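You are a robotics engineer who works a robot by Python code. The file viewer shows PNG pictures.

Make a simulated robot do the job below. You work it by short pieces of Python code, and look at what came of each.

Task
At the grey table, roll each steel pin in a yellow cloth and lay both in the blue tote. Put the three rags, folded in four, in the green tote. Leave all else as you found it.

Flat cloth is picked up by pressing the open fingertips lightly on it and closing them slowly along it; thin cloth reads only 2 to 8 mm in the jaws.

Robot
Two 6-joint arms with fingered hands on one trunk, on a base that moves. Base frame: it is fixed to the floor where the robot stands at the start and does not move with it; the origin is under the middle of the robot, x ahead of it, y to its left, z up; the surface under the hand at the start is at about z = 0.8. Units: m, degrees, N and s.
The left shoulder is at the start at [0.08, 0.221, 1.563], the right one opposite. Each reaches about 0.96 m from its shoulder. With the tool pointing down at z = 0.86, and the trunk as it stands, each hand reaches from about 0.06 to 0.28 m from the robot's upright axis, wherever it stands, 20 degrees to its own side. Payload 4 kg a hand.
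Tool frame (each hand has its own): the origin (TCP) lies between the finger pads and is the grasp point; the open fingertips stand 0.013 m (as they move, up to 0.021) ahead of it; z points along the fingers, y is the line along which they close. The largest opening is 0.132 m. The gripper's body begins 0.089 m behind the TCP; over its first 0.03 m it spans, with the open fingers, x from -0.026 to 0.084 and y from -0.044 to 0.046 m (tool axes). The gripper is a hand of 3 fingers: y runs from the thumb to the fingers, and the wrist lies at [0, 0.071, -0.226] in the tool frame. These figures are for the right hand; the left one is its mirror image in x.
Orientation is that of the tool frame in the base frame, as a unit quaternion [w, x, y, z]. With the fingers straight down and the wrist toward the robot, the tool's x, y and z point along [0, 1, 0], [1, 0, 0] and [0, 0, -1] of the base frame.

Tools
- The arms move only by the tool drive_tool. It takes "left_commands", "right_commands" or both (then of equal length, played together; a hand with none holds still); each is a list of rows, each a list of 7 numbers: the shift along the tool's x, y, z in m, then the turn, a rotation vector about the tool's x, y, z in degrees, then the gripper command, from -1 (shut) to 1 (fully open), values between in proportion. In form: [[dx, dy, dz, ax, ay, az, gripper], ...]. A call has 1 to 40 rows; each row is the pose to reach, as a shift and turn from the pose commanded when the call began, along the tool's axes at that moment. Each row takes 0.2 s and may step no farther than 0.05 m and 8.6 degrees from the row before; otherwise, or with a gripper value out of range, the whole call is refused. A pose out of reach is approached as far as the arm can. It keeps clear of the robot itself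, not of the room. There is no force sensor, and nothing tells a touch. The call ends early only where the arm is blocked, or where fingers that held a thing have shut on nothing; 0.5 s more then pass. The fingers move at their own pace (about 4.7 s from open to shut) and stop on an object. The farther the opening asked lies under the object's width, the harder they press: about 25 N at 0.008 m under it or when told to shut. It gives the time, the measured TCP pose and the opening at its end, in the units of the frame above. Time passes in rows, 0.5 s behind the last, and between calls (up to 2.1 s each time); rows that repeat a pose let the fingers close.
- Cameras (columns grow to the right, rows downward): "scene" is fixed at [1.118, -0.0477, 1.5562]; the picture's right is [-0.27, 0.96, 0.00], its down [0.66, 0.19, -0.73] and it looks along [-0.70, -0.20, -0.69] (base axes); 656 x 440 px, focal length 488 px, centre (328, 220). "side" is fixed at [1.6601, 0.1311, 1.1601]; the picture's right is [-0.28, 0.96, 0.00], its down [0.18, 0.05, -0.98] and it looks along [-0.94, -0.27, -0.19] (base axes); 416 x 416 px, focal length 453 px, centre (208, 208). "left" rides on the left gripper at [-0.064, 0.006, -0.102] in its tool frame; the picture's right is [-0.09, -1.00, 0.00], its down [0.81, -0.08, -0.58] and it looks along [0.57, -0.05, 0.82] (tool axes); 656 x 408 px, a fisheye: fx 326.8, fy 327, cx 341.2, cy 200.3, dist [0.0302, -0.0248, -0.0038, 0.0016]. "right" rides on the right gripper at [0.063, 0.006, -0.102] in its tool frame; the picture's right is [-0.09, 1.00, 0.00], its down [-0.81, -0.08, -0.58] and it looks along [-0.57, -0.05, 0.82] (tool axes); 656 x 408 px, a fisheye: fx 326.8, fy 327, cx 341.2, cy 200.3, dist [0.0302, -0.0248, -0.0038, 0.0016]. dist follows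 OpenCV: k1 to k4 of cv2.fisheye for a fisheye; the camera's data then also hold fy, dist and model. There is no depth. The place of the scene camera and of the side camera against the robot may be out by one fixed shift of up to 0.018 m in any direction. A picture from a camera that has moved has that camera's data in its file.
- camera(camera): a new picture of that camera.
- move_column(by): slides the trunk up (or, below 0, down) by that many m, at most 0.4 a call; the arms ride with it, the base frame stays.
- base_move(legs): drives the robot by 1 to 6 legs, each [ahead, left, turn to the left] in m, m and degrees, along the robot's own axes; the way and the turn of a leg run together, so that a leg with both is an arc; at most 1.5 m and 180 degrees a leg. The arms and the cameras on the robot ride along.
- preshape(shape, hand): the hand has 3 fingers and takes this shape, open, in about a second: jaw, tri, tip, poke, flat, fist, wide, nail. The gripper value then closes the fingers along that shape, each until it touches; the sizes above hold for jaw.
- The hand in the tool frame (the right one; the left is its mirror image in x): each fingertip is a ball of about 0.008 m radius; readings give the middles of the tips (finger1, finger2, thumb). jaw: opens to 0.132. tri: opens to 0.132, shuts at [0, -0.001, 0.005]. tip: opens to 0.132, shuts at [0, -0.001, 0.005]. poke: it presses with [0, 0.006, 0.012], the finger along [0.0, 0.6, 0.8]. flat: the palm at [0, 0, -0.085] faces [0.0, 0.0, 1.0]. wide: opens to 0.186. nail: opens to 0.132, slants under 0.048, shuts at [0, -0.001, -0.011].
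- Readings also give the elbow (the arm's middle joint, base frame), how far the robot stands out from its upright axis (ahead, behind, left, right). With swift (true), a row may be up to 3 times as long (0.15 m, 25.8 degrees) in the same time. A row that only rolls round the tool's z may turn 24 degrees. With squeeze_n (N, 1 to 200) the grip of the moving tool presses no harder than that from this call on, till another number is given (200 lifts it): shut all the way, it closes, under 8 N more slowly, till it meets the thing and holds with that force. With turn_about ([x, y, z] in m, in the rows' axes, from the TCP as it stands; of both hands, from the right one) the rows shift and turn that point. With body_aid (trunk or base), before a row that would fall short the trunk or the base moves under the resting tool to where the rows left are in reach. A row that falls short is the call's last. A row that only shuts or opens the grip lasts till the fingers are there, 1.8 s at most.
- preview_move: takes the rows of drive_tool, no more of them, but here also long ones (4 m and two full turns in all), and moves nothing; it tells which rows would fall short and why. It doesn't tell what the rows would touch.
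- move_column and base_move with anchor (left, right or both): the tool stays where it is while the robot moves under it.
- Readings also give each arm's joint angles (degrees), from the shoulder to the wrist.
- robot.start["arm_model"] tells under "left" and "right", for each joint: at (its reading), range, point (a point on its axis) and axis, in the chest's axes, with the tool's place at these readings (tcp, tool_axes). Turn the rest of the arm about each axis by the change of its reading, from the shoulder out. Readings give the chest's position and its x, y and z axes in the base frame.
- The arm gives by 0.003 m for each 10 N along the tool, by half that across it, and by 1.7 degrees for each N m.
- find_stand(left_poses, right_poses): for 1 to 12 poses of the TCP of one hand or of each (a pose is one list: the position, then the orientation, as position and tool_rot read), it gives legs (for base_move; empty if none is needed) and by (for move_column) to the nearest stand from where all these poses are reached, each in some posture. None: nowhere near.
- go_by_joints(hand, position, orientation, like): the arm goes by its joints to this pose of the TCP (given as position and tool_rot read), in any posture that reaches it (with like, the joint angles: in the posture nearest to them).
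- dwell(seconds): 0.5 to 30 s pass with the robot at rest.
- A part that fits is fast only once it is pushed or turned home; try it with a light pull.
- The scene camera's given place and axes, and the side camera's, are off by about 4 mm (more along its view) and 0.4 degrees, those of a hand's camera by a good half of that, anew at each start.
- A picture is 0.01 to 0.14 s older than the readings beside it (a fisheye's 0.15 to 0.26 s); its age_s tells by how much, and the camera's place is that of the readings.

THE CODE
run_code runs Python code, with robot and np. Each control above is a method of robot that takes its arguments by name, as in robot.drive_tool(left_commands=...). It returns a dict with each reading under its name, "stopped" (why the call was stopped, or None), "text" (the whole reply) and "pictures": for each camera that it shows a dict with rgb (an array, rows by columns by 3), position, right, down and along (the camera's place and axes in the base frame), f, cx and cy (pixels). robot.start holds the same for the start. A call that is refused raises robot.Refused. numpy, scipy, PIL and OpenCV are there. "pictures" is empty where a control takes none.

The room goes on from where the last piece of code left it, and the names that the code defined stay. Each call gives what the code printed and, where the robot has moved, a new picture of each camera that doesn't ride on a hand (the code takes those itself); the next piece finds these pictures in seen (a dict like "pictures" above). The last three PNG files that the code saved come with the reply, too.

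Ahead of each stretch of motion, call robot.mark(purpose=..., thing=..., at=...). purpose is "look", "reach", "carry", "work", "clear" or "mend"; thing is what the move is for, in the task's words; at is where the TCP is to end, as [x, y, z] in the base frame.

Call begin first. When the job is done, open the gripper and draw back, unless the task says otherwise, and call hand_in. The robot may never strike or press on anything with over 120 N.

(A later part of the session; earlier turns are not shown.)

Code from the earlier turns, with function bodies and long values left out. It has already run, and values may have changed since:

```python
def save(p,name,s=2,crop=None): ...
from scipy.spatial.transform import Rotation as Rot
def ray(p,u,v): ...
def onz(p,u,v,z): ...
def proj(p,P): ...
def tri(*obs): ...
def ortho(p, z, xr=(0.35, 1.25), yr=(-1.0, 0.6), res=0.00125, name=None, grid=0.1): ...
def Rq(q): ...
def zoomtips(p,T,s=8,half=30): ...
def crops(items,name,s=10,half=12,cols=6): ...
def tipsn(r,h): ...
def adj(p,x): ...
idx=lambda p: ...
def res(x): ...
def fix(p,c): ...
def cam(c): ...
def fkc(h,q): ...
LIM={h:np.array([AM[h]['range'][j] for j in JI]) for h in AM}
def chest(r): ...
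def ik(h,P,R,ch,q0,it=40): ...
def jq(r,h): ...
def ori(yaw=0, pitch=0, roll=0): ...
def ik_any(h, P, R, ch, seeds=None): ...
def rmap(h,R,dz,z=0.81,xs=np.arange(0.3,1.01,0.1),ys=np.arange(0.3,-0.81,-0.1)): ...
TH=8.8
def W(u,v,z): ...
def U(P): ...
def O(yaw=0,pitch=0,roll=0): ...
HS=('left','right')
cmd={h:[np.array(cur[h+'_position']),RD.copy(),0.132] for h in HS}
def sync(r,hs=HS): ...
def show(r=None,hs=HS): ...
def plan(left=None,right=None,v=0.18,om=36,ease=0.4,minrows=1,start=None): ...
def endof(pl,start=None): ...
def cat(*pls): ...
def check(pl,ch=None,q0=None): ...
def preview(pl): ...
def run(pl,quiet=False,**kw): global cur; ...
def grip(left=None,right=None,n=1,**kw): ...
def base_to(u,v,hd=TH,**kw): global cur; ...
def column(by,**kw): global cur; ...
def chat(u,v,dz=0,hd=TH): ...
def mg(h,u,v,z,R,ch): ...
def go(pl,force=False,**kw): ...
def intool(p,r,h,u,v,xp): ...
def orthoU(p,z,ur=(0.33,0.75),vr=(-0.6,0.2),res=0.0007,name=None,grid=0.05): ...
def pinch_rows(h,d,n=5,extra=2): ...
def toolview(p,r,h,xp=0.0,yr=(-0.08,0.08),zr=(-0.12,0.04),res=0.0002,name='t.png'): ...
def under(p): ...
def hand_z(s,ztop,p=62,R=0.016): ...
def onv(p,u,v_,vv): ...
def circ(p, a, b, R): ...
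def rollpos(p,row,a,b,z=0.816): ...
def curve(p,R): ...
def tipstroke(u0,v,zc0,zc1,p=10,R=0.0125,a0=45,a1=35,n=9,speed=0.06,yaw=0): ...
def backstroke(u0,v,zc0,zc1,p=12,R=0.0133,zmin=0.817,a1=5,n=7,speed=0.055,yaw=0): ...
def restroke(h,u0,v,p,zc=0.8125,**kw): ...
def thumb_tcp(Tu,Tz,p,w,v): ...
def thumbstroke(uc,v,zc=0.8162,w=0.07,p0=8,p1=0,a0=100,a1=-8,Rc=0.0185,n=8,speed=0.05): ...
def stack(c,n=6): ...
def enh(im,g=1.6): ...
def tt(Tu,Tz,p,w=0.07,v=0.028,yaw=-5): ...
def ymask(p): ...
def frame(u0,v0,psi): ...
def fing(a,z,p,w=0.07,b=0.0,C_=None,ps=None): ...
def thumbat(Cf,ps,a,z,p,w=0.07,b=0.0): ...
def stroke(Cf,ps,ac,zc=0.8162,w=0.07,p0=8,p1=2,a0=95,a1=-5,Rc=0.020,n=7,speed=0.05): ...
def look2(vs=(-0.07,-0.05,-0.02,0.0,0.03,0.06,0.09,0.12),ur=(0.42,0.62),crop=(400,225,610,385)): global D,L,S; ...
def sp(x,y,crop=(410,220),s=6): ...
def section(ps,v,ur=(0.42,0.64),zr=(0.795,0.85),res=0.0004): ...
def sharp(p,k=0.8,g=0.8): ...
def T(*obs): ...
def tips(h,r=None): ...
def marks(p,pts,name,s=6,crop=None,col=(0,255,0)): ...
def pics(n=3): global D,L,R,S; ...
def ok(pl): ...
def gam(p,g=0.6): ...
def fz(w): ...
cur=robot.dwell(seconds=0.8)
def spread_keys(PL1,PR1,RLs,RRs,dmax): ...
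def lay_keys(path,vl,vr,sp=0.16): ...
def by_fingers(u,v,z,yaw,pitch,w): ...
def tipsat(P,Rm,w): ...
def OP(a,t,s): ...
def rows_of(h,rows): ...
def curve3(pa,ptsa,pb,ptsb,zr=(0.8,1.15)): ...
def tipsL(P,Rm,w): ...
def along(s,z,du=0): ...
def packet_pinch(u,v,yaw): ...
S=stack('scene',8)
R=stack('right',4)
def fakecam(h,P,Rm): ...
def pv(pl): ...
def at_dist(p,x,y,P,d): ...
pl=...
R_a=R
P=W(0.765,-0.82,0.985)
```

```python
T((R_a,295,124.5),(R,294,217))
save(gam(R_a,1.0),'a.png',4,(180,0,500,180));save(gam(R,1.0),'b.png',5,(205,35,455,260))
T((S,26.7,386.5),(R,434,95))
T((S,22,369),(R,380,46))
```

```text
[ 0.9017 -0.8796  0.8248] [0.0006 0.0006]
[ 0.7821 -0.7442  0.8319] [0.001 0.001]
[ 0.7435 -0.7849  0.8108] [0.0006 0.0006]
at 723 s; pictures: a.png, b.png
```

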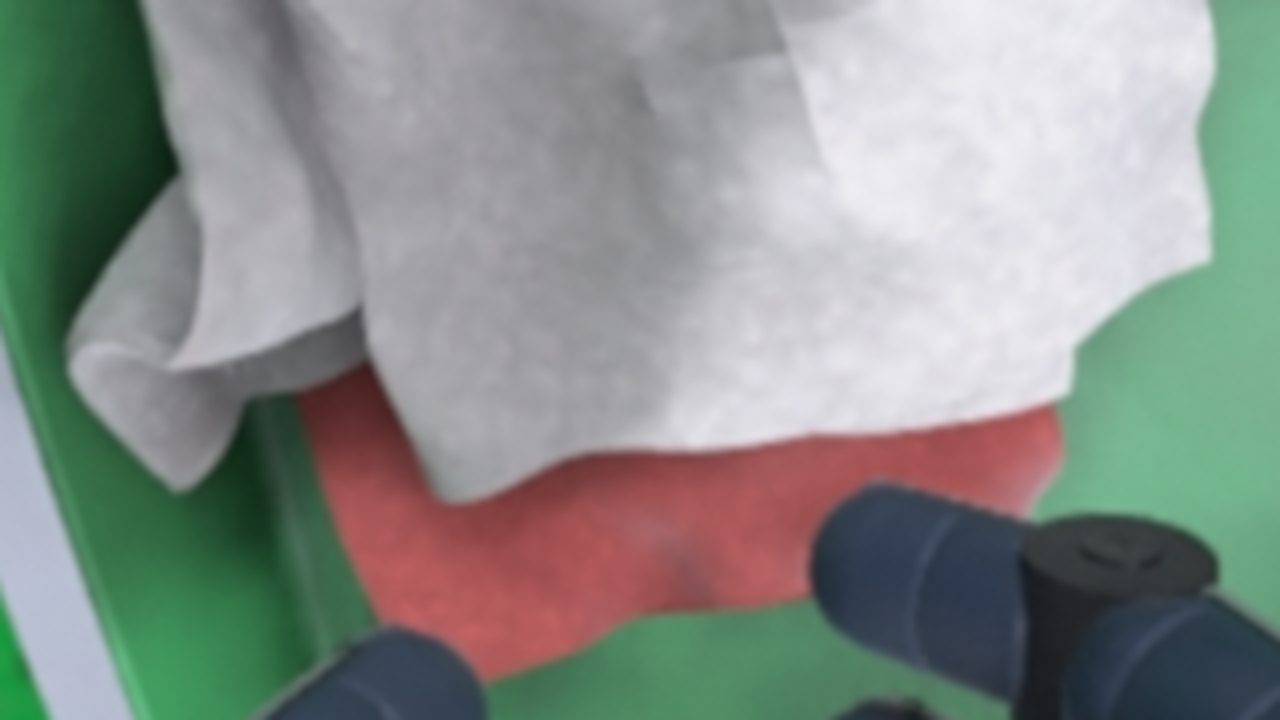

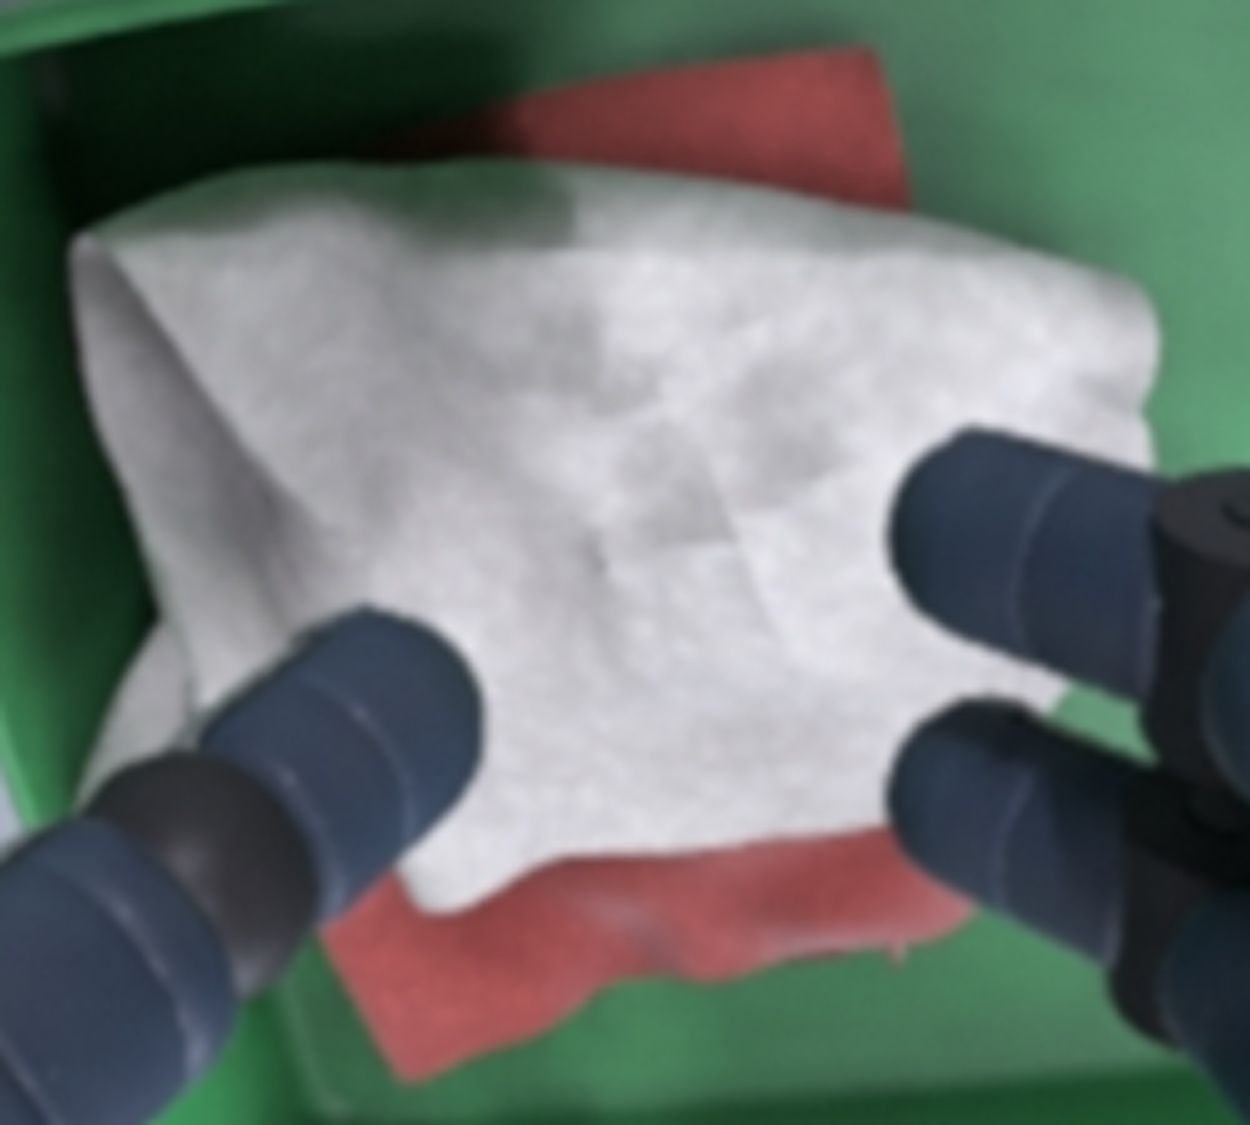

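```python
am=robot.start['arm_model']
print(LIM)
chT=chat(0.257,-0.303,0.015)
def qs(h,u,v,z,Rm,ch):
    o=ik_any(h,W(u,v,z),Rm,ch);return None if o is None else (int(o[1]),o[0].round().astype(int).tolist())
def lean(Rm,du=0,dv=0):
    # lean the hand's body toward +u by du degrees and toward +v by dv degrees
    return Rot.from_rotvec(W(-np.radians(dv),np.radians(du),0)).as_matrix()@Rm
for h,u,du in (('left',0.61,-14),('right',0.72,8),('right',0.61,-14),('left',0.72,8)):
    for yw_ in (90,-90):
        print(h,u,yw_,[qs(h,u+x,-0.235,z,lean(O(yw_),du+d),chT) for z,x,d in ((0.815,0,0),(0.95,0.03,-5),(1.07,0.08,-10))])
```

```text
{'left': array([[-107.,  107.],
       [ -66.,  124.],
       [   2.,  147.],
       [-164.,  164.],
       [-115.,  115.],
       [-172.,  172.]]), 'right': array([[-107.,  107.],
       [ -66.,  124.],
       [   2.,  147.],
       [-164.,  164.],
       [-115.,  115.],
       [-172.,  172.]])}
left 0.61 90 [(49, [-21, -16, 82, 46, -48, 80]), (38, [-20, -21, 109, 36, -61, 93]), (23, [-18, -16, 124, 32, -75, 100])]
left 0.61 -90 [(23, [-47, -4, 71, -35, -92, -32]), (8, [-45, -9, 99, -41, -106, -44]), (0, [-41, -5, 114, -49, -114, -59])]
right 0.72 90 [None, (7, [-40, 30, 49, -29, -108, -53]), (-4, [-38, 32, 67, -36, -119, -63])]
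right 0.72 -90 [(28, [-28, 26, 31, 50, -54, 91]), (41, [-27, 15, 73, 38, -73, 112]), (29, [-26, 19, 87, 35, -85, 119])]
right 0.61 90 [(21, [-59, 14, 48, -29, -94, -19]), (1, [-58, 7, 82, -37, -113, -32]), (-6, [-54, 10, 97, -47, -122, -47])]
right 0.61 -90 [(60, [-45, -5, 72, 35, -34, 107]), (46, [-44, -10, 100, 22, -51, 119]), (32, [-40, -6, 115, 19, -67, 121])]
left 0.72 90 [(45, [-12, 14, 50, 44, -69, 86]), (29, [-11, 7, 83, 40, -85, 101]), (18, [-11, 13, 95, 39, -96, 109])]
left 0.72 -90 [(25, [-29, 28, 28, -31, -84, -53]), (7, [-28, 15, 72, -35, -108, -68]), (-2, [-27, 20, 86, -41, -118, -79])]
at 723 s; pictures: none, as the robot has not moved
```

```python
path=[(-0.70,1.07,0),(-0.885,1.0,5),(-0.80,0.93,18),(-0.735,0.835,18)]
for bv,hd,dz in ((-0.66,0,-0.04),(-0.66,0,-0.09),(-0.66,-12,-0.04),(-0.66,-12,-0.09),(-0.60,-15,-0.09),(-0.55,-20,-0.09)):
    ch=chat(0.257,bv,dz,TH+hd);print('base',bv,hd,dz)
    print('  L',[qs('left',0.785,v,z,lean(O(90),-22,dv),ch) for v,z,dv in path])
    print('  R',[qs('right',0.895,v,z,lean(O(-90),2,dv),ch) for v,z,dv in path])
print({k:v for k,v in am['left'].items()})
```

```text
base -0.66 0 -0.04
  L [(34, [-28, 7, 110, 26, -80, 114]), (50, [-45, 20, 79, 22, -55, 121]), (66, [-32, 8, 80, 52, -48, 91]), (62, [-24, 7, 64, 68, -46, 67])]
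  R [(16, [-11, 33, 75, 40, -98, 111]), (13, [6, 30, 68, 36, -102, 91]), (29, [-8, 31, 55, 22, -86, 97]), None]
base -0.66 0 -0.09
  L [(27, [-28, 11, 115, 26, -88, 118]), (47, [-45, 21, 86, 20, -62, 125]), (57, [-32, 7, 89, 47, -54, 100]), (64, [-24, 4, 77, 60, -51, 78])]
  R [(11, [-11, 35, 80, 41, -103, 116]), (6, [6, 31, 75, 37, -108, 96]), (21, [-8, 31, 65, 22, -94, 101]), (33, [-15, 38, 35, 23, -71, 98])]
base -0.66 -12 -0.04
  L [(28, [-16, 0, 118, 26, -82, 115]), (47, [-35, 13, 90, 20, -57, 125]), (57, [-21, 0, 89, 51, -48, 93]), (65, [-12, -1, 74, 66, -47, 68])]
  R [(22, [-23, 42, 59, 40, -93, 107]), (19, [-8, 39, 52, 35, -95, 89]), (27, [-21, 46, 30, 23, -75, 94]), None]
base -0.66 -12 -0.09
  L [(23, [-16, 4, 124, 25, -89, 119]), (44, [-35, 14, 96, 18, -65, 128]), (48, [-21, 0, 98, 46, -54, 101]), (61, [-12, -3, 86, 59, -52, 79])]
  R [(16, [-23, 43, 65, 40, -98, 111]), (12, [-8, 39, 61, 36, -102, 94]), (28, [-21, 41, 46, 22, -86, 98]), None]
base -0.6 -15 -0.09
  L [(26, [-21, 6, 120, 20, -86, 124]), (39, [-37, 19, 89, 14, -61, 132]), (52, [-25, 3, 94, 41, -49, 108]), (64, [-17, -1, 83, 57, -45, 85])]
  R [(13, [-21, 44, 64, 41, -101, 107]), (12, [-6, 43, 53, 35, -103, 87]), (27, [-18, 43, 43, 22, -87, 93]), None]
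base -0.55 -20 -0.09
  L [(28, [-22, 8, 118, 17, -84, 129]), (35, [-36, 22, 85, 11, -59, 136]), (55, [-25, 5, 92, 36, -45, 113]), (65, [-18, 0, 82, 54, -39, 90])]
  R [(13, [-21, 47, 57, 41, -102, 102]), (16, [-7, 52, 38, 34, -99, 80]), (28, [-19, 50, 30, 22, -83, 86]), None]
{'at': [-26.99, 44.35, 0.0, 35.37, 18.59, -115.28, 29.5], 'range': [[-107.0, 107.0], [-66.0, 124.0], [0.0, 0.0], [2.0, 147.0], [-164.0, 164.0], [-115.0, 115.0], [-172.0, 172.0]], 'point': [[0.0749, 0.2233, 0.1036], [0.0752, 0.2232, 0.0], [0.1455, 0.1874, -0.0801], [0.3337, 0.0915, -0.2406], [0.4238, 0.0456, -0.2971], [0.6278, -0.0583, -0.3379], [0.5831, -0.0581, -0.3917]], 'axis': [[-0.0031, 0.0015, 1.0], [-0.4539, -0.891, 0.0], [0.0, 0.0, 0.0], [-0.4539, -0.891, 0.0], [-0.8773, 0.4469, 0.1752], [-0.3805, -0.8699, 0.3139], [0.6392, -0.0021, 0.769]], 'slides': [False, False, False, False, False, False, False], 'tcp': [0.5582, -0.0579, -0.5638], 'tool_axes': [[0.002, 1.0, 0.001], [1.0, -0.002, 0.0047], [0.0047, 0.001, -1.0]]}
at 723 s; pictures: none, as the robot has not moved
```

```python
def pair(C,phi,offs,half=0.055,splay=(12,12),du=0,dv=0):
    d=W(np.cos(np.radians(phi)),np.sin(np.radians(phi)),0);o={}
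    for h,sg,of,sp in (('left',1,offs[0],splay[0]),('right',-1,offs[1],splay[1])):
        Rm=Rot.from_rotvec(np.cross([0,0,1],d*sg)*np.radians(sp)).as_matrix()@O(phi+of)
        o[h]=(W(*C)+sg*half*d,lean(Rm,du,dv))
    return o
def caps(h,q,ch):
    p,Rm,pts,axs=fkc(h,q);c,C=ch;f=lambda x:c+C@x;sx=1 if h=='right' else -1
    sh,el,wr=f(pts[1]),f(pts[2]),f(pts[4]);Rw=C@Rm;P=f(p)
    t=lambda x,y,z:P+Rw@np.array([x*sx,y,z])
    return [(sh,el,0.065),(el,wr,0.05),(wr,wr,0.07),(wr,t(0,0.015,-0.125),0.047),(t(0,0,-0.125),t(0.075,0.006,-0.105),0.02),(t(0,0.045,-0.05),t(0,0.008,0),0.022),(t(0,-0.045,-0.05),t(0,-0.008,0),0.012)]
def segd(a,b,c,d):
    s=np.linspace(0,1,15)[:,None];A=a+(b-a)*s;B=c+(d-c)*s;return np.linalg.norm(A[:,None]-B[None],axis=2).min()
def armgap(ql,qr,ch):
    A=caps('left',ql,ch);B=caps('right',qr,ch)
    return min((round(segd(a[0],a[1],b[0],b[1])-a[2]-b[2],3),i,j) for i,a in enumerate(A) for j,b in enumerate(B))
def seq(keys,offs):
    q={}
    for i,(C,phi,du,ch) in enumerate(keys):
        o=pair(C,phi,offs,du=du);ms={}
        for h in HS:
            if i==0:
                r=ik_any(h,*o[h],ch)
                if r is None: print('no ik',h);return
                q[h]=r[0]
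            q[h],e,m=ik(h,*o[h],ch,q[h],it=80);ms[h]=int(m) if e<1e-3 else -99
        print('  ',C,phi,du,ms,q['left'].round().astype(int),q['right'].round().astype(int),armgap(q['left'],q['right'],ch))
chB=chat(0.257,-0.62,-0.04)
for nm,p0,offs in (('1',180,(-90,90)),('2',180,(90,90)),('3',0,(90,-90)),('4',0,(90,90))):
    print('config',nm)
    f=lambda t:p0+(90-p0)*t
    seq([((0.65,-0.25,0.815),f(0),0,chT),((0.66,-0.26,0.90),f(0.15),-3,chT),((0.68,-0.28,0.99),f(0.5),-12,chT),((0.72,-0.32,1.06),f(0.85),-20,chT),((0.76,-0.40,1.07),f(1),-25,chT),
         ((0.78,-0.72,1.07),90,-25,chB),((0.765,-0.80,0.99),90,-18,chB),((0.85,-0.80,0.94),90,-12,chB),((0.915,-0.80,0.835),90,-8,chB)],offs)
```

```text
config 1
   (0.65, -0.25, 0.815) 180 0 {'left': 49, 'right': 30} [-26 -16  83  45 -47  85] [-26  25  32  50 -58  93] (np.float64(0.02), 4, 3)
   (0.66, -0.26, 0.9) 166.5 -3 {'left': 46, 'right': 49} [-21 -20 100  41 -67  80] [-24   8  72  41 -66 118] (np.float64(0.02), 4, 3)
   (0.68, -0.28, 0.99) 135.0 -12 {'left': 18, 'right': 22} [-16 -15 112  37 -96  57] [-21  -7 103  26 -54 149] (np.float64(0.02), 4, 3)
   (0.72, -0.32, 1.06) 103.5 -20 {'left': -3, 'right': -12} [ -20   -1  111   26 -119   37] [-18 -16 119   3 -43 184] (np.float64(0.02), 4, 3)
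   (0.76, -0.4, 1.07) 90 -25 {'left': -3, 'right': -10} [ -29   11   98   18 -118   30] [ -4 -18 119   9 -36 182] (np.float64(0.02), 4, 3)
   (0.78, -0.72, 1.07) 90 -25 {'left': -10, 'right': -11} [ -28   17  101   19 -126   32] [ -3 -13 125   8 -46 183] (np.float64(0.02), 4, 3)
   (0.765, -0.8, 0.99) 90 -18 {'left': 1, 'right': 10} [ -35   22   79   22 -113   36] [ 12 -13 114  27 -48 162] (np.float64(0.02), 4, 3)
   (0.85, -0.8, 0.94) 90 -12 {'left': 15, 'right': 6} [-30  43  36  22 -99  24] [  9   2  92  23 -46 165] (np.float64(0.02), 4, 3)
   (0.915, -0.8, 0.835) 90 -8 {'left': -99, 'right': 18} [-26  38  36  21 -95  19] [  8  20  52  32 -29 154] (np.float64(0.063), 4, 2)
config 2
   (0.65, -0.25, 0.815) 180 0 {'left': 20, 'right': 30} [-49  -4  71 -33 -94 -31] [-26  25  32  50 -58  93] (np.float64(0.027), 2, 1)
   (0.66, -0.26, 0.9) 166.5 -3 {'left': 18, 'right': 49} [-50 -12  93 -40 -97 -48] [-24   8  72  41 -66 118] (np.float64(0.012), 2, 1)
   (0.68, -0.28, 0.99) 135.0 -12 {'left': 34, 'right': 22} [-46 -21 113 -50 -77 -77] [-21  -7 103  26 -54 149] (np.float64(0.063), 2, 2)
   (0.72, -0.32, 1.06) 103.5 -20 {'left': 28, 'right': -12} [ -36  -17  119  -40  -53 -116] [-18 -16 119   3 -43 184] (np.float64(0.064), 2, 2)
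   (0.76, -0.4, 1.07) 90 -25 {'left': 38, 'right': -10} [ -40   -6  109  -38  -47 -127] [ -4 -18 119   9 -36 182] (np.float64(0.064), 2, 2)
   (0.78, -0.72, 1.07) 90 -25 {'left': 33, 'right': -11} [ -38   -2  114  -32  -54 -135] [ -3 -13 125   8 -46 183] (np.float64(0.064), 2, 2)
   (0.765, -0.8, 0.99) 90 -18 {'left': 50, 'right': 10} [ -46    5   95  -38  -54 -121] [ 12 -13 114  27 -48 162] (np.float64(0.064), 2, 2)
   (0.85, -0.8, 0.94) 90 -12 {'left': 45, 'right': 6} [ -37   18   72  -30  -44 -126] [  9   2  92  23 -46 165] (np.float64(0.064), 2, 2)
   (0.915, -0.8, 0.835) 90 -8 {'left': -99, 'right': 18} [ -33   39   22  -43  -19 -109] [  8  20  52  32 -29 154] (np.float64(0.071), 5, 5)
config 3
   (0.65, -0.25, 0.815) 0 0 {'left': 44, 'right': 58} [-14  15  47  45 -70  89] [-44  -8  75  36 -36 106] (np.float64(0.02), 3, 4)
   (0.66, -0.26, 0.9) 13.5 -3 {'left': 41, 'right': 51} [-13   4  78  42 -74 110] [-37 -14  96  37 -58  95] (np.float64(0.02), 3, 4)
   (0.68, -0.28, 0.99) 45.0 -12 {'left': 30, 'right': 23} [-14  -9 105  31 -58 142] [-24 -13 110  36 -92  64] (np.float64(0.02), 3, 4)
   (0.72, -0.32, 1.06) 76.5 -20 {'left': -22, 'right': -6} [-25 -14 117  -6 -44 194] [ -14   -3  113   26 -121   31] (np.float64(0.02), 3, 4)
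   (0.76, -0.4, 1.07) 90 -25 {'left': -61, 'right': -11} [-40  -6 109 -38 -47 233] [  -3    3  109   13 -127    3] (np.float64(0.02), 3, 4)
   (0.78, -0.72, 1.07) 90 -25 {'left': -52, 'right': -19} [-38  -2 114 -32 -54 225] [  -2    9  111   14 -135    5] (np.float64(0.02), 3, 4)
   (0.765, -0.8, 0.99) 90 -18 {'left': -66, 'right': -15} [-46   5  95 -38 -54 239] [   8    8   99    8 -131  -11] (np.float64(0.02), 3, 4)
   (0.85, -0.8, 0.94) 90 -12 {'left': -61, 'right': -5} [-37  18  72 -30 -44 234] [   7   25   66    7 -121  -10] (np.float64(0.02), 3, 4)
   (0.915, -0.8, 0.835) 90 -8 {'left': -99, 'right': -99} [-33  39  22 -43 -19 251] [  6  45  16   6 -94 -12] (np.float64(0.021), 3, 4)
config 4
   (0.65, -0.25, 0.815) 0 0 {'left': 44, 'right': 19} [-14  15  47  45 -70  89] [-59  11  54 -28 -96 -22] (np.float64(-0.0), 1, 2)
   (0.66, -0.26, 0.9) 13.5 -3 {'left': 41, 'right': 12} [-13   4  78  42 -74 110] [ -58   -1   83  -38 -102  -41] (np.float64(-0.017), 1, 2)
   (0.68, -0.28, 0.99) 45.0 -12 {'left': 30, 'right': 32} [-14  -9 105  31 -58 142] [-52 -16 109 -51 -82 -74] (np.float64(0.055), 1, 2)
   (0.72, -0.32, 1.06) 76.5 -20 {'left': -22, 'right': 25} [-25 -14 117  -6 -44 194] [ -29  -21  121  -34  -48 -122] (np.float64(0.064), 2, 2)
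   (0.76, -0.4, 1.07) 90 -25 {'left': -61, 'right': -5} [-40  -6 109 -38 -47 233] [  -4  -18  119    9  -36 -178] (np.float64(0.064), 2, 2)
   (0.78, -0.72, 1.07) 90 -25 {'left': -52, 'right': -4} [-38  -2 114 -32 -54 225] [  -3  -13  125    8  -46 -177] (np.float64(0.064), 2, 2)
   (0.765, -0.8, 0.99) 90 -18 {'left': -66, 'right': -26} [-46   5  95 -38 -54 239] [  12  -13  114   27  -48 -198] (np.float64(0.064), 2, 2)
   (0.85, -0.8, 0.94) 90 -12 {'left': -61, 'right': -22} [-37  18  72 -30 -44 234] [   9    2   92   23  -46 -195] (np.float64(0.064), 2, 2)
   (0.915, -0.8, 0.835) 90 -8 {'left': -99, 'right': -34} [-33  39  22 -43 -19 251] [   8   20   52   32  -29 -206] (np.float64(0.071), 5, 5)
at 723 s; pictures: none, as the robot has not moved
```

```python
robot.mark(purpose='mend',thing='white rag (one wing tucked under in the tote)',at=list(map(float,W(0.895,-0.875,0.83))))
pl=plan(left=[(W(0.66,-0.13,0.93),O(72,-10,-35),0.03)],right=[(W(0.895,-0.872,0.955),O(150,4,0),0.025)],v=0.16,om=42)
go(pl)
column(-0.06)
pics(4);save(gam(R,0.9),'a.png',2)
```

```text
left 10 rows margins [6, 7, 9, 11, 13, 14, 16, 17, 19, 19] q end [ 20. -20. 107.  59. -96.  42.] maxdq 4
right 10 rows margins [33, 36, 39, 32, 24, 16, 7, -1, -8, -11] q end [  33.   38.   48.    2.  -50. -183.] maxdq 10
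right hand would fall short: row 9, 10 (row 9: joint 6 at its end (1 is at the shoulder); short by 0.012 m and 6.0 degrees; no clear posture reaches the last pose from here; it does with the base 0.1 m ahead and 0.0 to the left; it does with the tool turned by [6.0, -14.0, -1.0] degrees about the base axes; with body_aid the robot looks for a place from which the rows are in reach)
left fingertips at the last pose, as now bent (base frame): [[0.688, -0.007, 0.928], [0.669, -0.006, 0.914], [0.67, -0.052, 0.93]]
right fingertips at the last pose, as now bent (base frame): [[0.991, -0.728, 0.952], [1.0, -0.706, 0.951], [1.039, -0.734, 0.95]]
Traceback (most recent call last):
  File "code317", line 3, in <module>
    go(pl)
    ~~^^^^
  File "code13", line 6, in go
    print(pv);raise RuntimeError('preview')
              ^^^^^^^^^^^^^^^^^^^^^^^^^^^^^
RuntimeError: preview
at 723 s; pictures: scene, side
```

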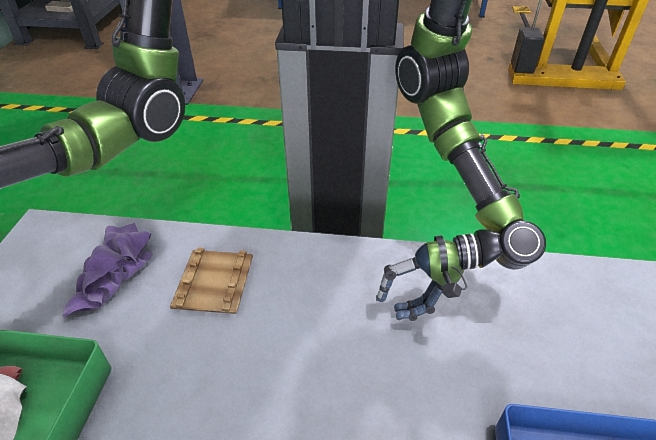

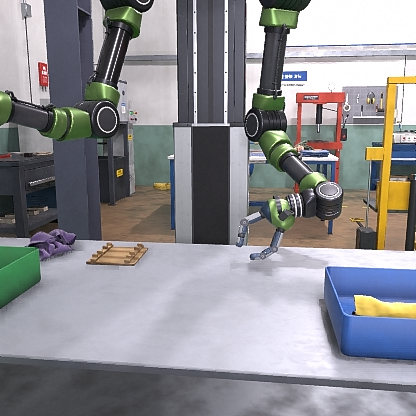

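```python
Pt=np.array(cur['right_position']);Rt=Rq(cur['right_tool_rot'])
def intool(p,x,y,xp=0):
    o=Rt.T@(p['position']-Pt);d=Rt.T@ray(p,x,y);return (o+d*(xp-o[0])/d[0]).round(4)
for nm,(x,y),xp in [('thumb knuckle c',(156,251),0.009),('knuckle outer',(127,262),0.009),('thumb dip',(243,205),0.004),('thumb prox out',(130,380),0.0),('thumb mid outer',(205,207),0),('f knuckle c',(538,191),0.021),('f knuckle outer',(570,200),0.021),('f dip',(459,137),0.021)]:
    print(nm,intool(R,x,y,xp))
print('rim',[U(onz(R,x,y,0.876)).round(3).tolist() for x,y in ((172,66),(190,140),(210,200),(245,280),(257,303),(330,307),(450,297),(586,45),(565,160),(400,17))])
print('rim a',[U(onz(R_a,x,y,0.876)).round(3).tolist() for x,y in ((161,0),(185,90),(205,155),(220,195),(255,248),(400,247))])
chL=chat(0.257,-0.303,-0.10)
for yw_ in (120,130,135,140):
    for p_ in (0,5):
        print(yw_,p_,[qs('right',0.895,-0.872,z,O(yw_,p_,r_),chL) for z,r_ in ((0.83,0),(0.90,0),(0.83,-8),(0.83,8))])
```

```text
thumb knuckle c [ 0.009  -0.0508 -0.043 ]
knuckle outer [ 0.009  -0.0594 -0.0475]
thumb dip [ 0.004  -0.0316 -0.0164]
thumb prox out [ 0.     -0.0488 -0.0787]
thumb mid outer [ 0.     -0.0497 -0.0099]
f knuckle c [ 0.021   0.0498 -0.0445]
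f knuckle outer [ 0.021   0.0568 -0.0492]
f dip [ 0.021   0.039  -0.0133]
rim [[0.727, -0.932, 0.876], [0.784, -0.935, 0.876], [0.839, -0.935, 0.876], [0.938, -0.932, 0.876], [0.977, -0.93, 0.876], [0.987, -0.852, 0.876], [0.988, -0.721, 0.876], [0.726, -0.634, 0.876], [0.825, -0.634, 0.876], [0.716, -0.779, 0.876]]
rim a [[0.784, -0.932, 0.876], [0.844, -0.933, 0.876], [0.893, -0.934, 0.876], [0.93, -0.935, 0.876], [0.99, -0.922, 0.876], [0.99, -0.798, 0.876]]
120 0 [(14, [29, 47, 17, -36, -34, -124]), (31, [29, 37, 49, -24, -53, -140]), (31, [32, 39, 33, -22, -35, -135]), None]
120 5 [None, (29, [30, 41, 43, -21, -54, -142]), (15, [33, 47, 17, -19, -32, -136]), None]
130 0 [(23, [30, 43, 25, -24, -33, -144]), (18, [30, 35, 52, -16, -50, -154]), (17, [33, 39, 33, -9, -32, -154]), None]
130 5 [None, (16, [31, 40, 44, -14, -52, -156]), (10, [34, 50, 12, -8, -27, -155]), None]
135 0 [(17, [31, 42, 27, -18, -32, -154]), (10, [31, 35, 52, -12, -49, -161]), (7, [34, 39, 32, -2, -31, -164]), None]
135 5 [None, (9, [31, 40, 45, -10, -51, -162]), None, None]
140 0 [(7, [31, 41, 29, -11, -31, -164]), (3, [31, 35, 53, -7, -48, -168]), (-2, [34, 40, 30, 5, -30, -175]), (2, [28, 53, 4, -37, -23, -142])]
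140 5 [None, (2, [32, 39, 46, -6, -51, -169]), None, None]
at 723 s; pictures: none, as the robot has not moved
```

```python
robot.mark(purpose='mend',thing='white rag (one wing tucked under in the tote)',at=list(map(float,W(0.895,-0.875,0.83))))
pl=plan(left=[(W(0.66,-0.13,0.945),O(72,-8,-35),0.03)],right=[(W(0.893,-0.870,0.965),O(130,3,0),0.025)],v=0.16,om=42)
go(pl)
column(-0.08)
pics(4);save(gam(R,0.9),'a.png',2)
```

```text
left 7 rows margins [6, 8, 11, 14, 17, 18, 19] q end [ 19. -21. 111.  58. -96.  44.] maxdq 7
right 7 rows margins [33, 37, 39, 32, 24, 18, 16] q end [  31.   37.   52.  -14.  -54. -156.] maxdq 8
NOTE ["left joints allow a turn about the tool's z of: [230.0, -10.0]", "right joints allow a turn about the tool's z of: [50.0, -10.0]"]
t 725.6 stopped None base [0.3008, -0.2602, 9.1] chest z 1.5223
  left uvz [ 0.6601 -0.1298  0.9443] err mm [ 0.1  0.2 -0.7] deg [0.2 0.  0.2] w 0.0284 tips [[-0.0123, 0.0237, 0.0047], [0.0123, 0.0231, 0.0062], [-0.0003, -0.0242, 0.0037]] q [19.7, -21.2, 0.0, 110.8, 57.5, -95.4, 43.8]
  right uvz [ 0.8922 -0.8708  0.965 ] err mm [-0.8 -0.8  0. ] deg [-0.1  0.1 -0.1] w 0.0245 tips [[0.0122, 0.0207, 0.0061], [-0.0118, 0.0206, 0.0048], [0.0005, -0.0207, 0.0042]] q [31.1, 36.0, 0.0, 52.7, -14.5, -54.1, -155.6]
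t 727.2 stopped None base [0.3008, -0.2602, 9.1] chest z 1.443
  left uvz [ 0.6593 -0.1296  0.8643] err mm [0. 0. 0.] deg [0. 0. 0.] w 0.0284 tips [[-0.0123, 0.0237, 0.0047], [0.0123, 0.0231, 0.0062], [-0.0003, -0.0242, 0.0037]] q [19.7, -21.3, 0.0, 110.7, 57.5, -95.4, 43.6]
  right uvz [ 0.8922 -0.8707  0.8851] err mm [0. 0. 0.] deg [0. 0. 0.] w 0.0245 tips [[0.0122, 0.0207, 0.0061], [-0.0118, 0.0206, 0.0048], [0.0005, -0.0207, 0.0042]] q [31.0, 36.1, 0.0, 52.5, -14.6, -53.9, -155.5]
at 727 s; pictures: scene, side, a.png
```

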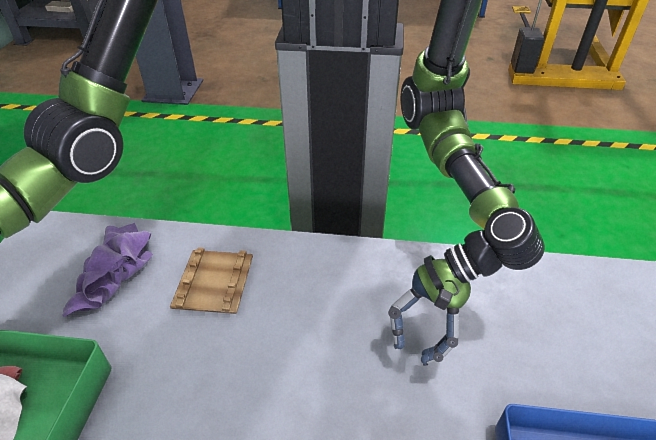

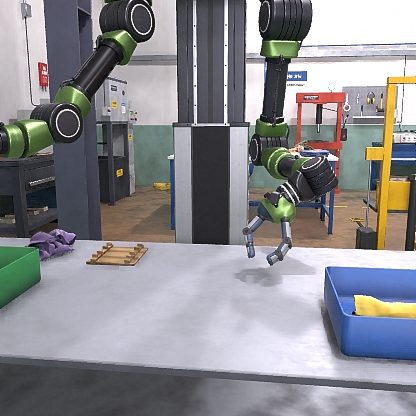

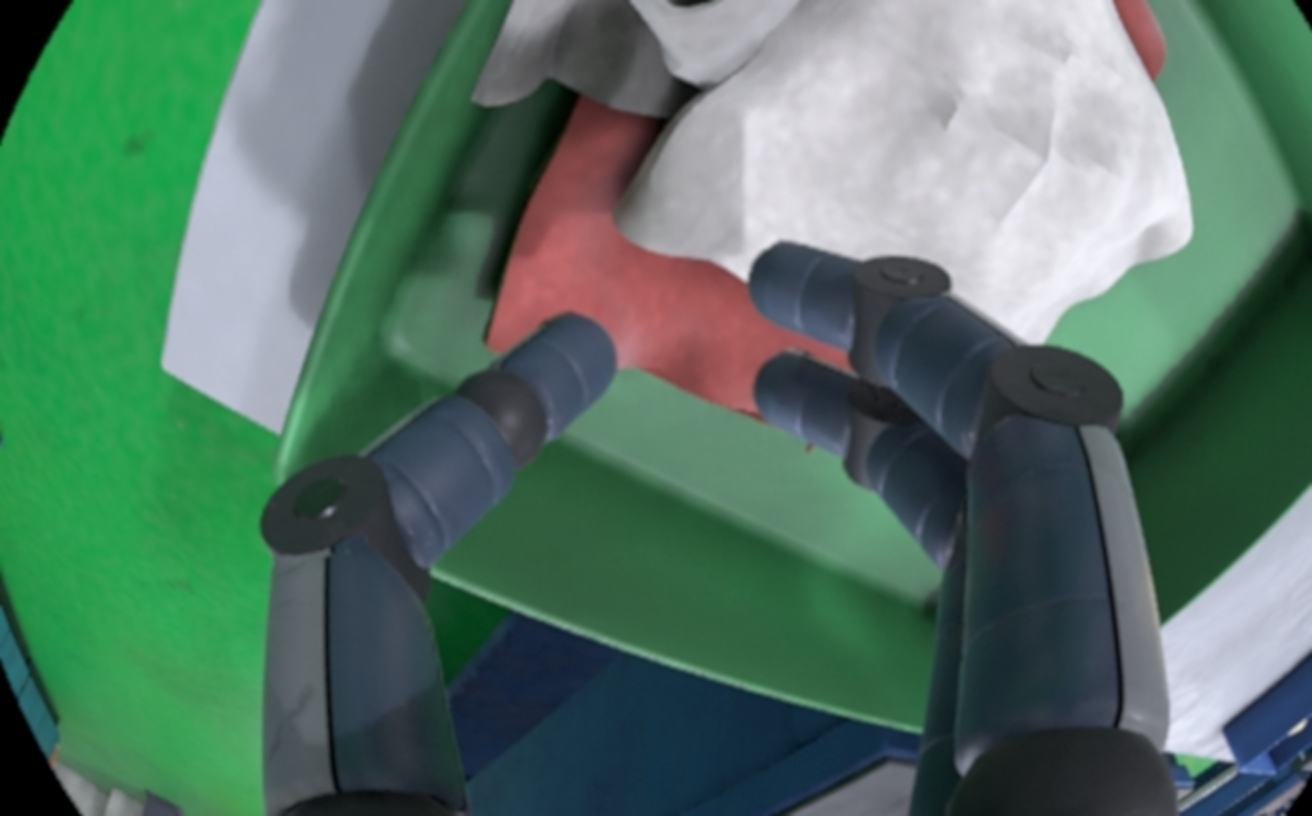

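```python
R_c=R
save(gam(R,0.9),'a.png',6,(220,0,440,200))
T((R_a,295,124.5),(R,308,110))
print('tube');curve3(R,[(309,103),(320,85),(332,63),(343,50)],R_a,[(295,124.5),(288,120),(280,105),(272,88),(269,70),(265,50),(258,20)],(0.8,0.88))
print('far edge');curve3(R,[(314,119),(330,127),(345,129),(360,133),(372,139)],R_a,[(295,124.5),(305,122),(322,114),(350,112),(385,109),(440,102)],(0.8,0.88))
print('red tube');curve3(R,[(290,50),(275,82),(258,120),(245,165)],R_a,[(254,99),(263,125),(274,155)],(0.79,0.88))
T((R_a,226,122),(R,238,50))
for z in (0.82,0.826): print(z,[proj(R,t-[0,0,t[2]-z]).round().tolist() for t in np.array(tips('right'))])
print(U(np.array(tips('right'))).round(3))
orthoU(dict(R,rgb=gam(R,1.1)),0.822,(0.82,0.97),(-0.95,-0.78),0.0002,'c.png',0.01)
```

```text
[ 0.9014 -0.8827  0.8158] [0.0044 0.0044]
tube
(309, 103) [ 0.892 -0.887  0.821] 0.4
(320, 85) [ 0.879 -0.888  0.827] 0.2
(332, 63) [ 0.866 -0.89   0.829] 0.3
(343, 50) [ 0.858 -0.889  0.83 ] 0.3
far edge
(314, 119) [ 0.897 -0.88   0.823] 5.8
(330, 127) [ 0.904 -0.865  0.8  ] 3.3
(345, 129) [ 0.897 -0.859  0.81 ] 4.3
(360, 133) [ 0.889 -0.856  0.827] 4.5
(372, 139) [ 0.885 -0.854  0.84 ] 2.8
red tube
(290, 50) [ 0.873 -0.91   0.823] 5.3
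(275, 82) [ 0.892 -0.908  0.821] 0.2
(258, 120) [ 0.914 -0.905  0.822] 0.4
(245, 165) [ 0.936 -0.9    0.833] 12.7
[ 0.8833 -0.9292  0.8419] [0.0024 0.0024]
0.82 [[371.0, 93.0], [373.0, 134.0], [297.0, 122.0]]
0.826 [[373.0, 97.0], [375.0, 139.0], [296.0, 126.0]]
[[ 0.869 -0.862  0.88 ]
 [ 0.888 -0.847  0.881]
 [ 0.905 -0.887  0.88 ]]
at 727 s; pictures: a.png, c.png
```

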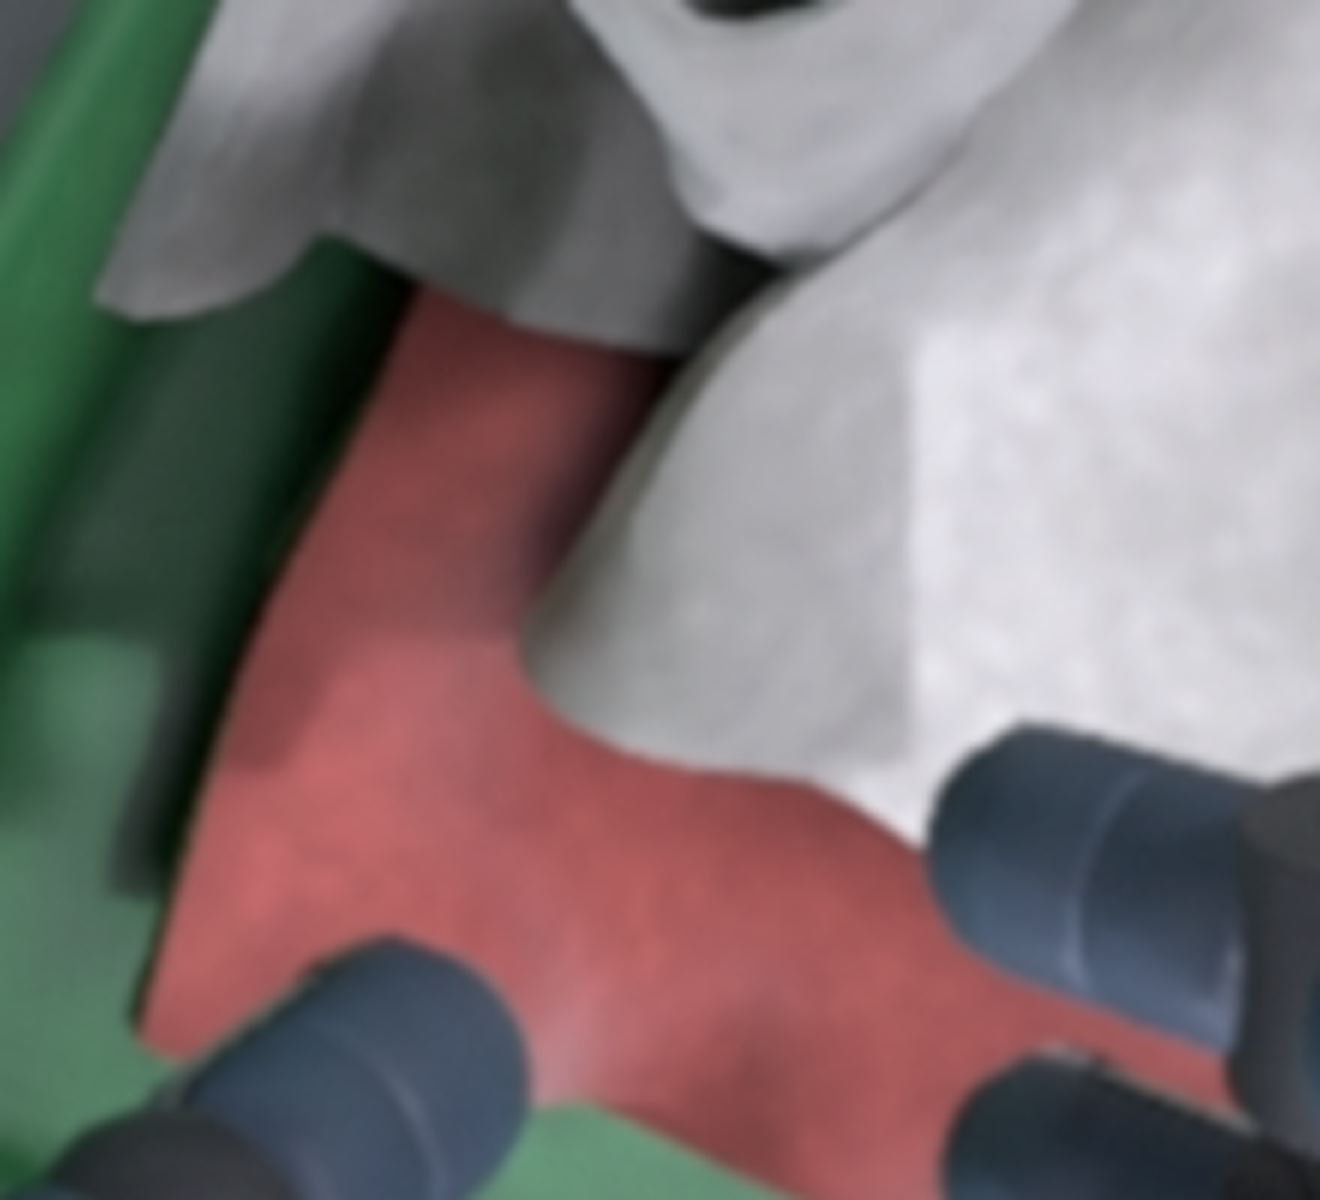

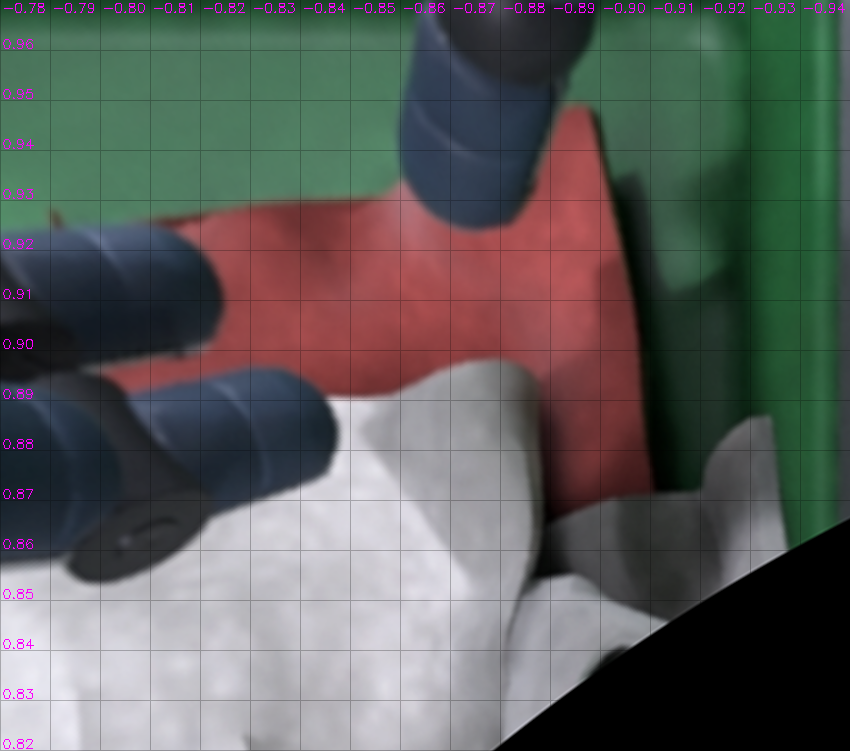

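```python
yw=130;y_=W(np.cos(np.radians(yw)),np.sin(np.radians(yw)),0)
P0=W(0.900,-0.896,0.8325)+0.0207*y_
pl=plan(right=[(P0+[0,0,0.015]-0.002*y_,O(yw,6,-3),0.025,0.08),(P0,O(yw,7,-3),0.025,0.05)])
P1=P0+0.010*y_
for i in range(6):
    t=min(1,(i+1)/4.5);pl['right'].append((P0+(P1-P0)*t,O(yw,7+1*t,-3),0.0))
go(pl,squeeze_n=20)
pics(2);save(gam(R,0.8),'b.png',2)
go(plan(right=[(P1+W(-0.004,0.002,0.032),O(yw,4,-3),0.0,0.06)]))
pics(3);save(gam(R,0.8),'a.png',2)
```

```text
right 12 rows margins [16, 15, 15, 15, 15, 15, 15, 15, 15, 15, 15, 15] q end [  34.   42.   33.  -10.  -44. -157.] maxdq 6
NOTE ["right joints allow a turn about the tool's z of: [20.0, -10.0]"]
t 730.1 stopped None base [0.3008, -0.2602, 9.1] chest z 1.443
  right uvz [ 0.8807 -0.8724  0.8323] err mm [ 0.4  0.1 -0.2] deg [-0.  -0.1 -0.2] w 0.0 tips [[0.012, 0.0059, 0.0074], [-0.0124, 0.0031, 0.0051], [0.0002, -0.0069, 0.0044]] q [33.5, 41.1, 0.0, 35.0, -9.6, -44.8, -156.5]
right 5 rows margins [14, 14, 14, 14, 14] q end [  33.   34.   53.  -10.  -52. -158.] maxdq 6
NOTE ["right joints allow a turn about the tool's z of: [60.0, -10.0]"]
t 731.7 stopped None base [0.3008, -0.2602, 9.1] chest z 1.443
  right uvz [ 0.8763 -0.8707  0.8643] err mm [ 0.  -0.2 -0.2] deg [-0.  -0.2 -0.2] w 0.0 tips [[0.0113, 0.0063, 0.0059], [-0.0124, 0.0031, 0.0051], [0.0005, -0.0068, 0.0033]] q [33.1, 33.5, 0.0, 53.5, -10.1, -51.8, -157.4]
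at 732 s; pictures: scene, side, b.png, a.png
```

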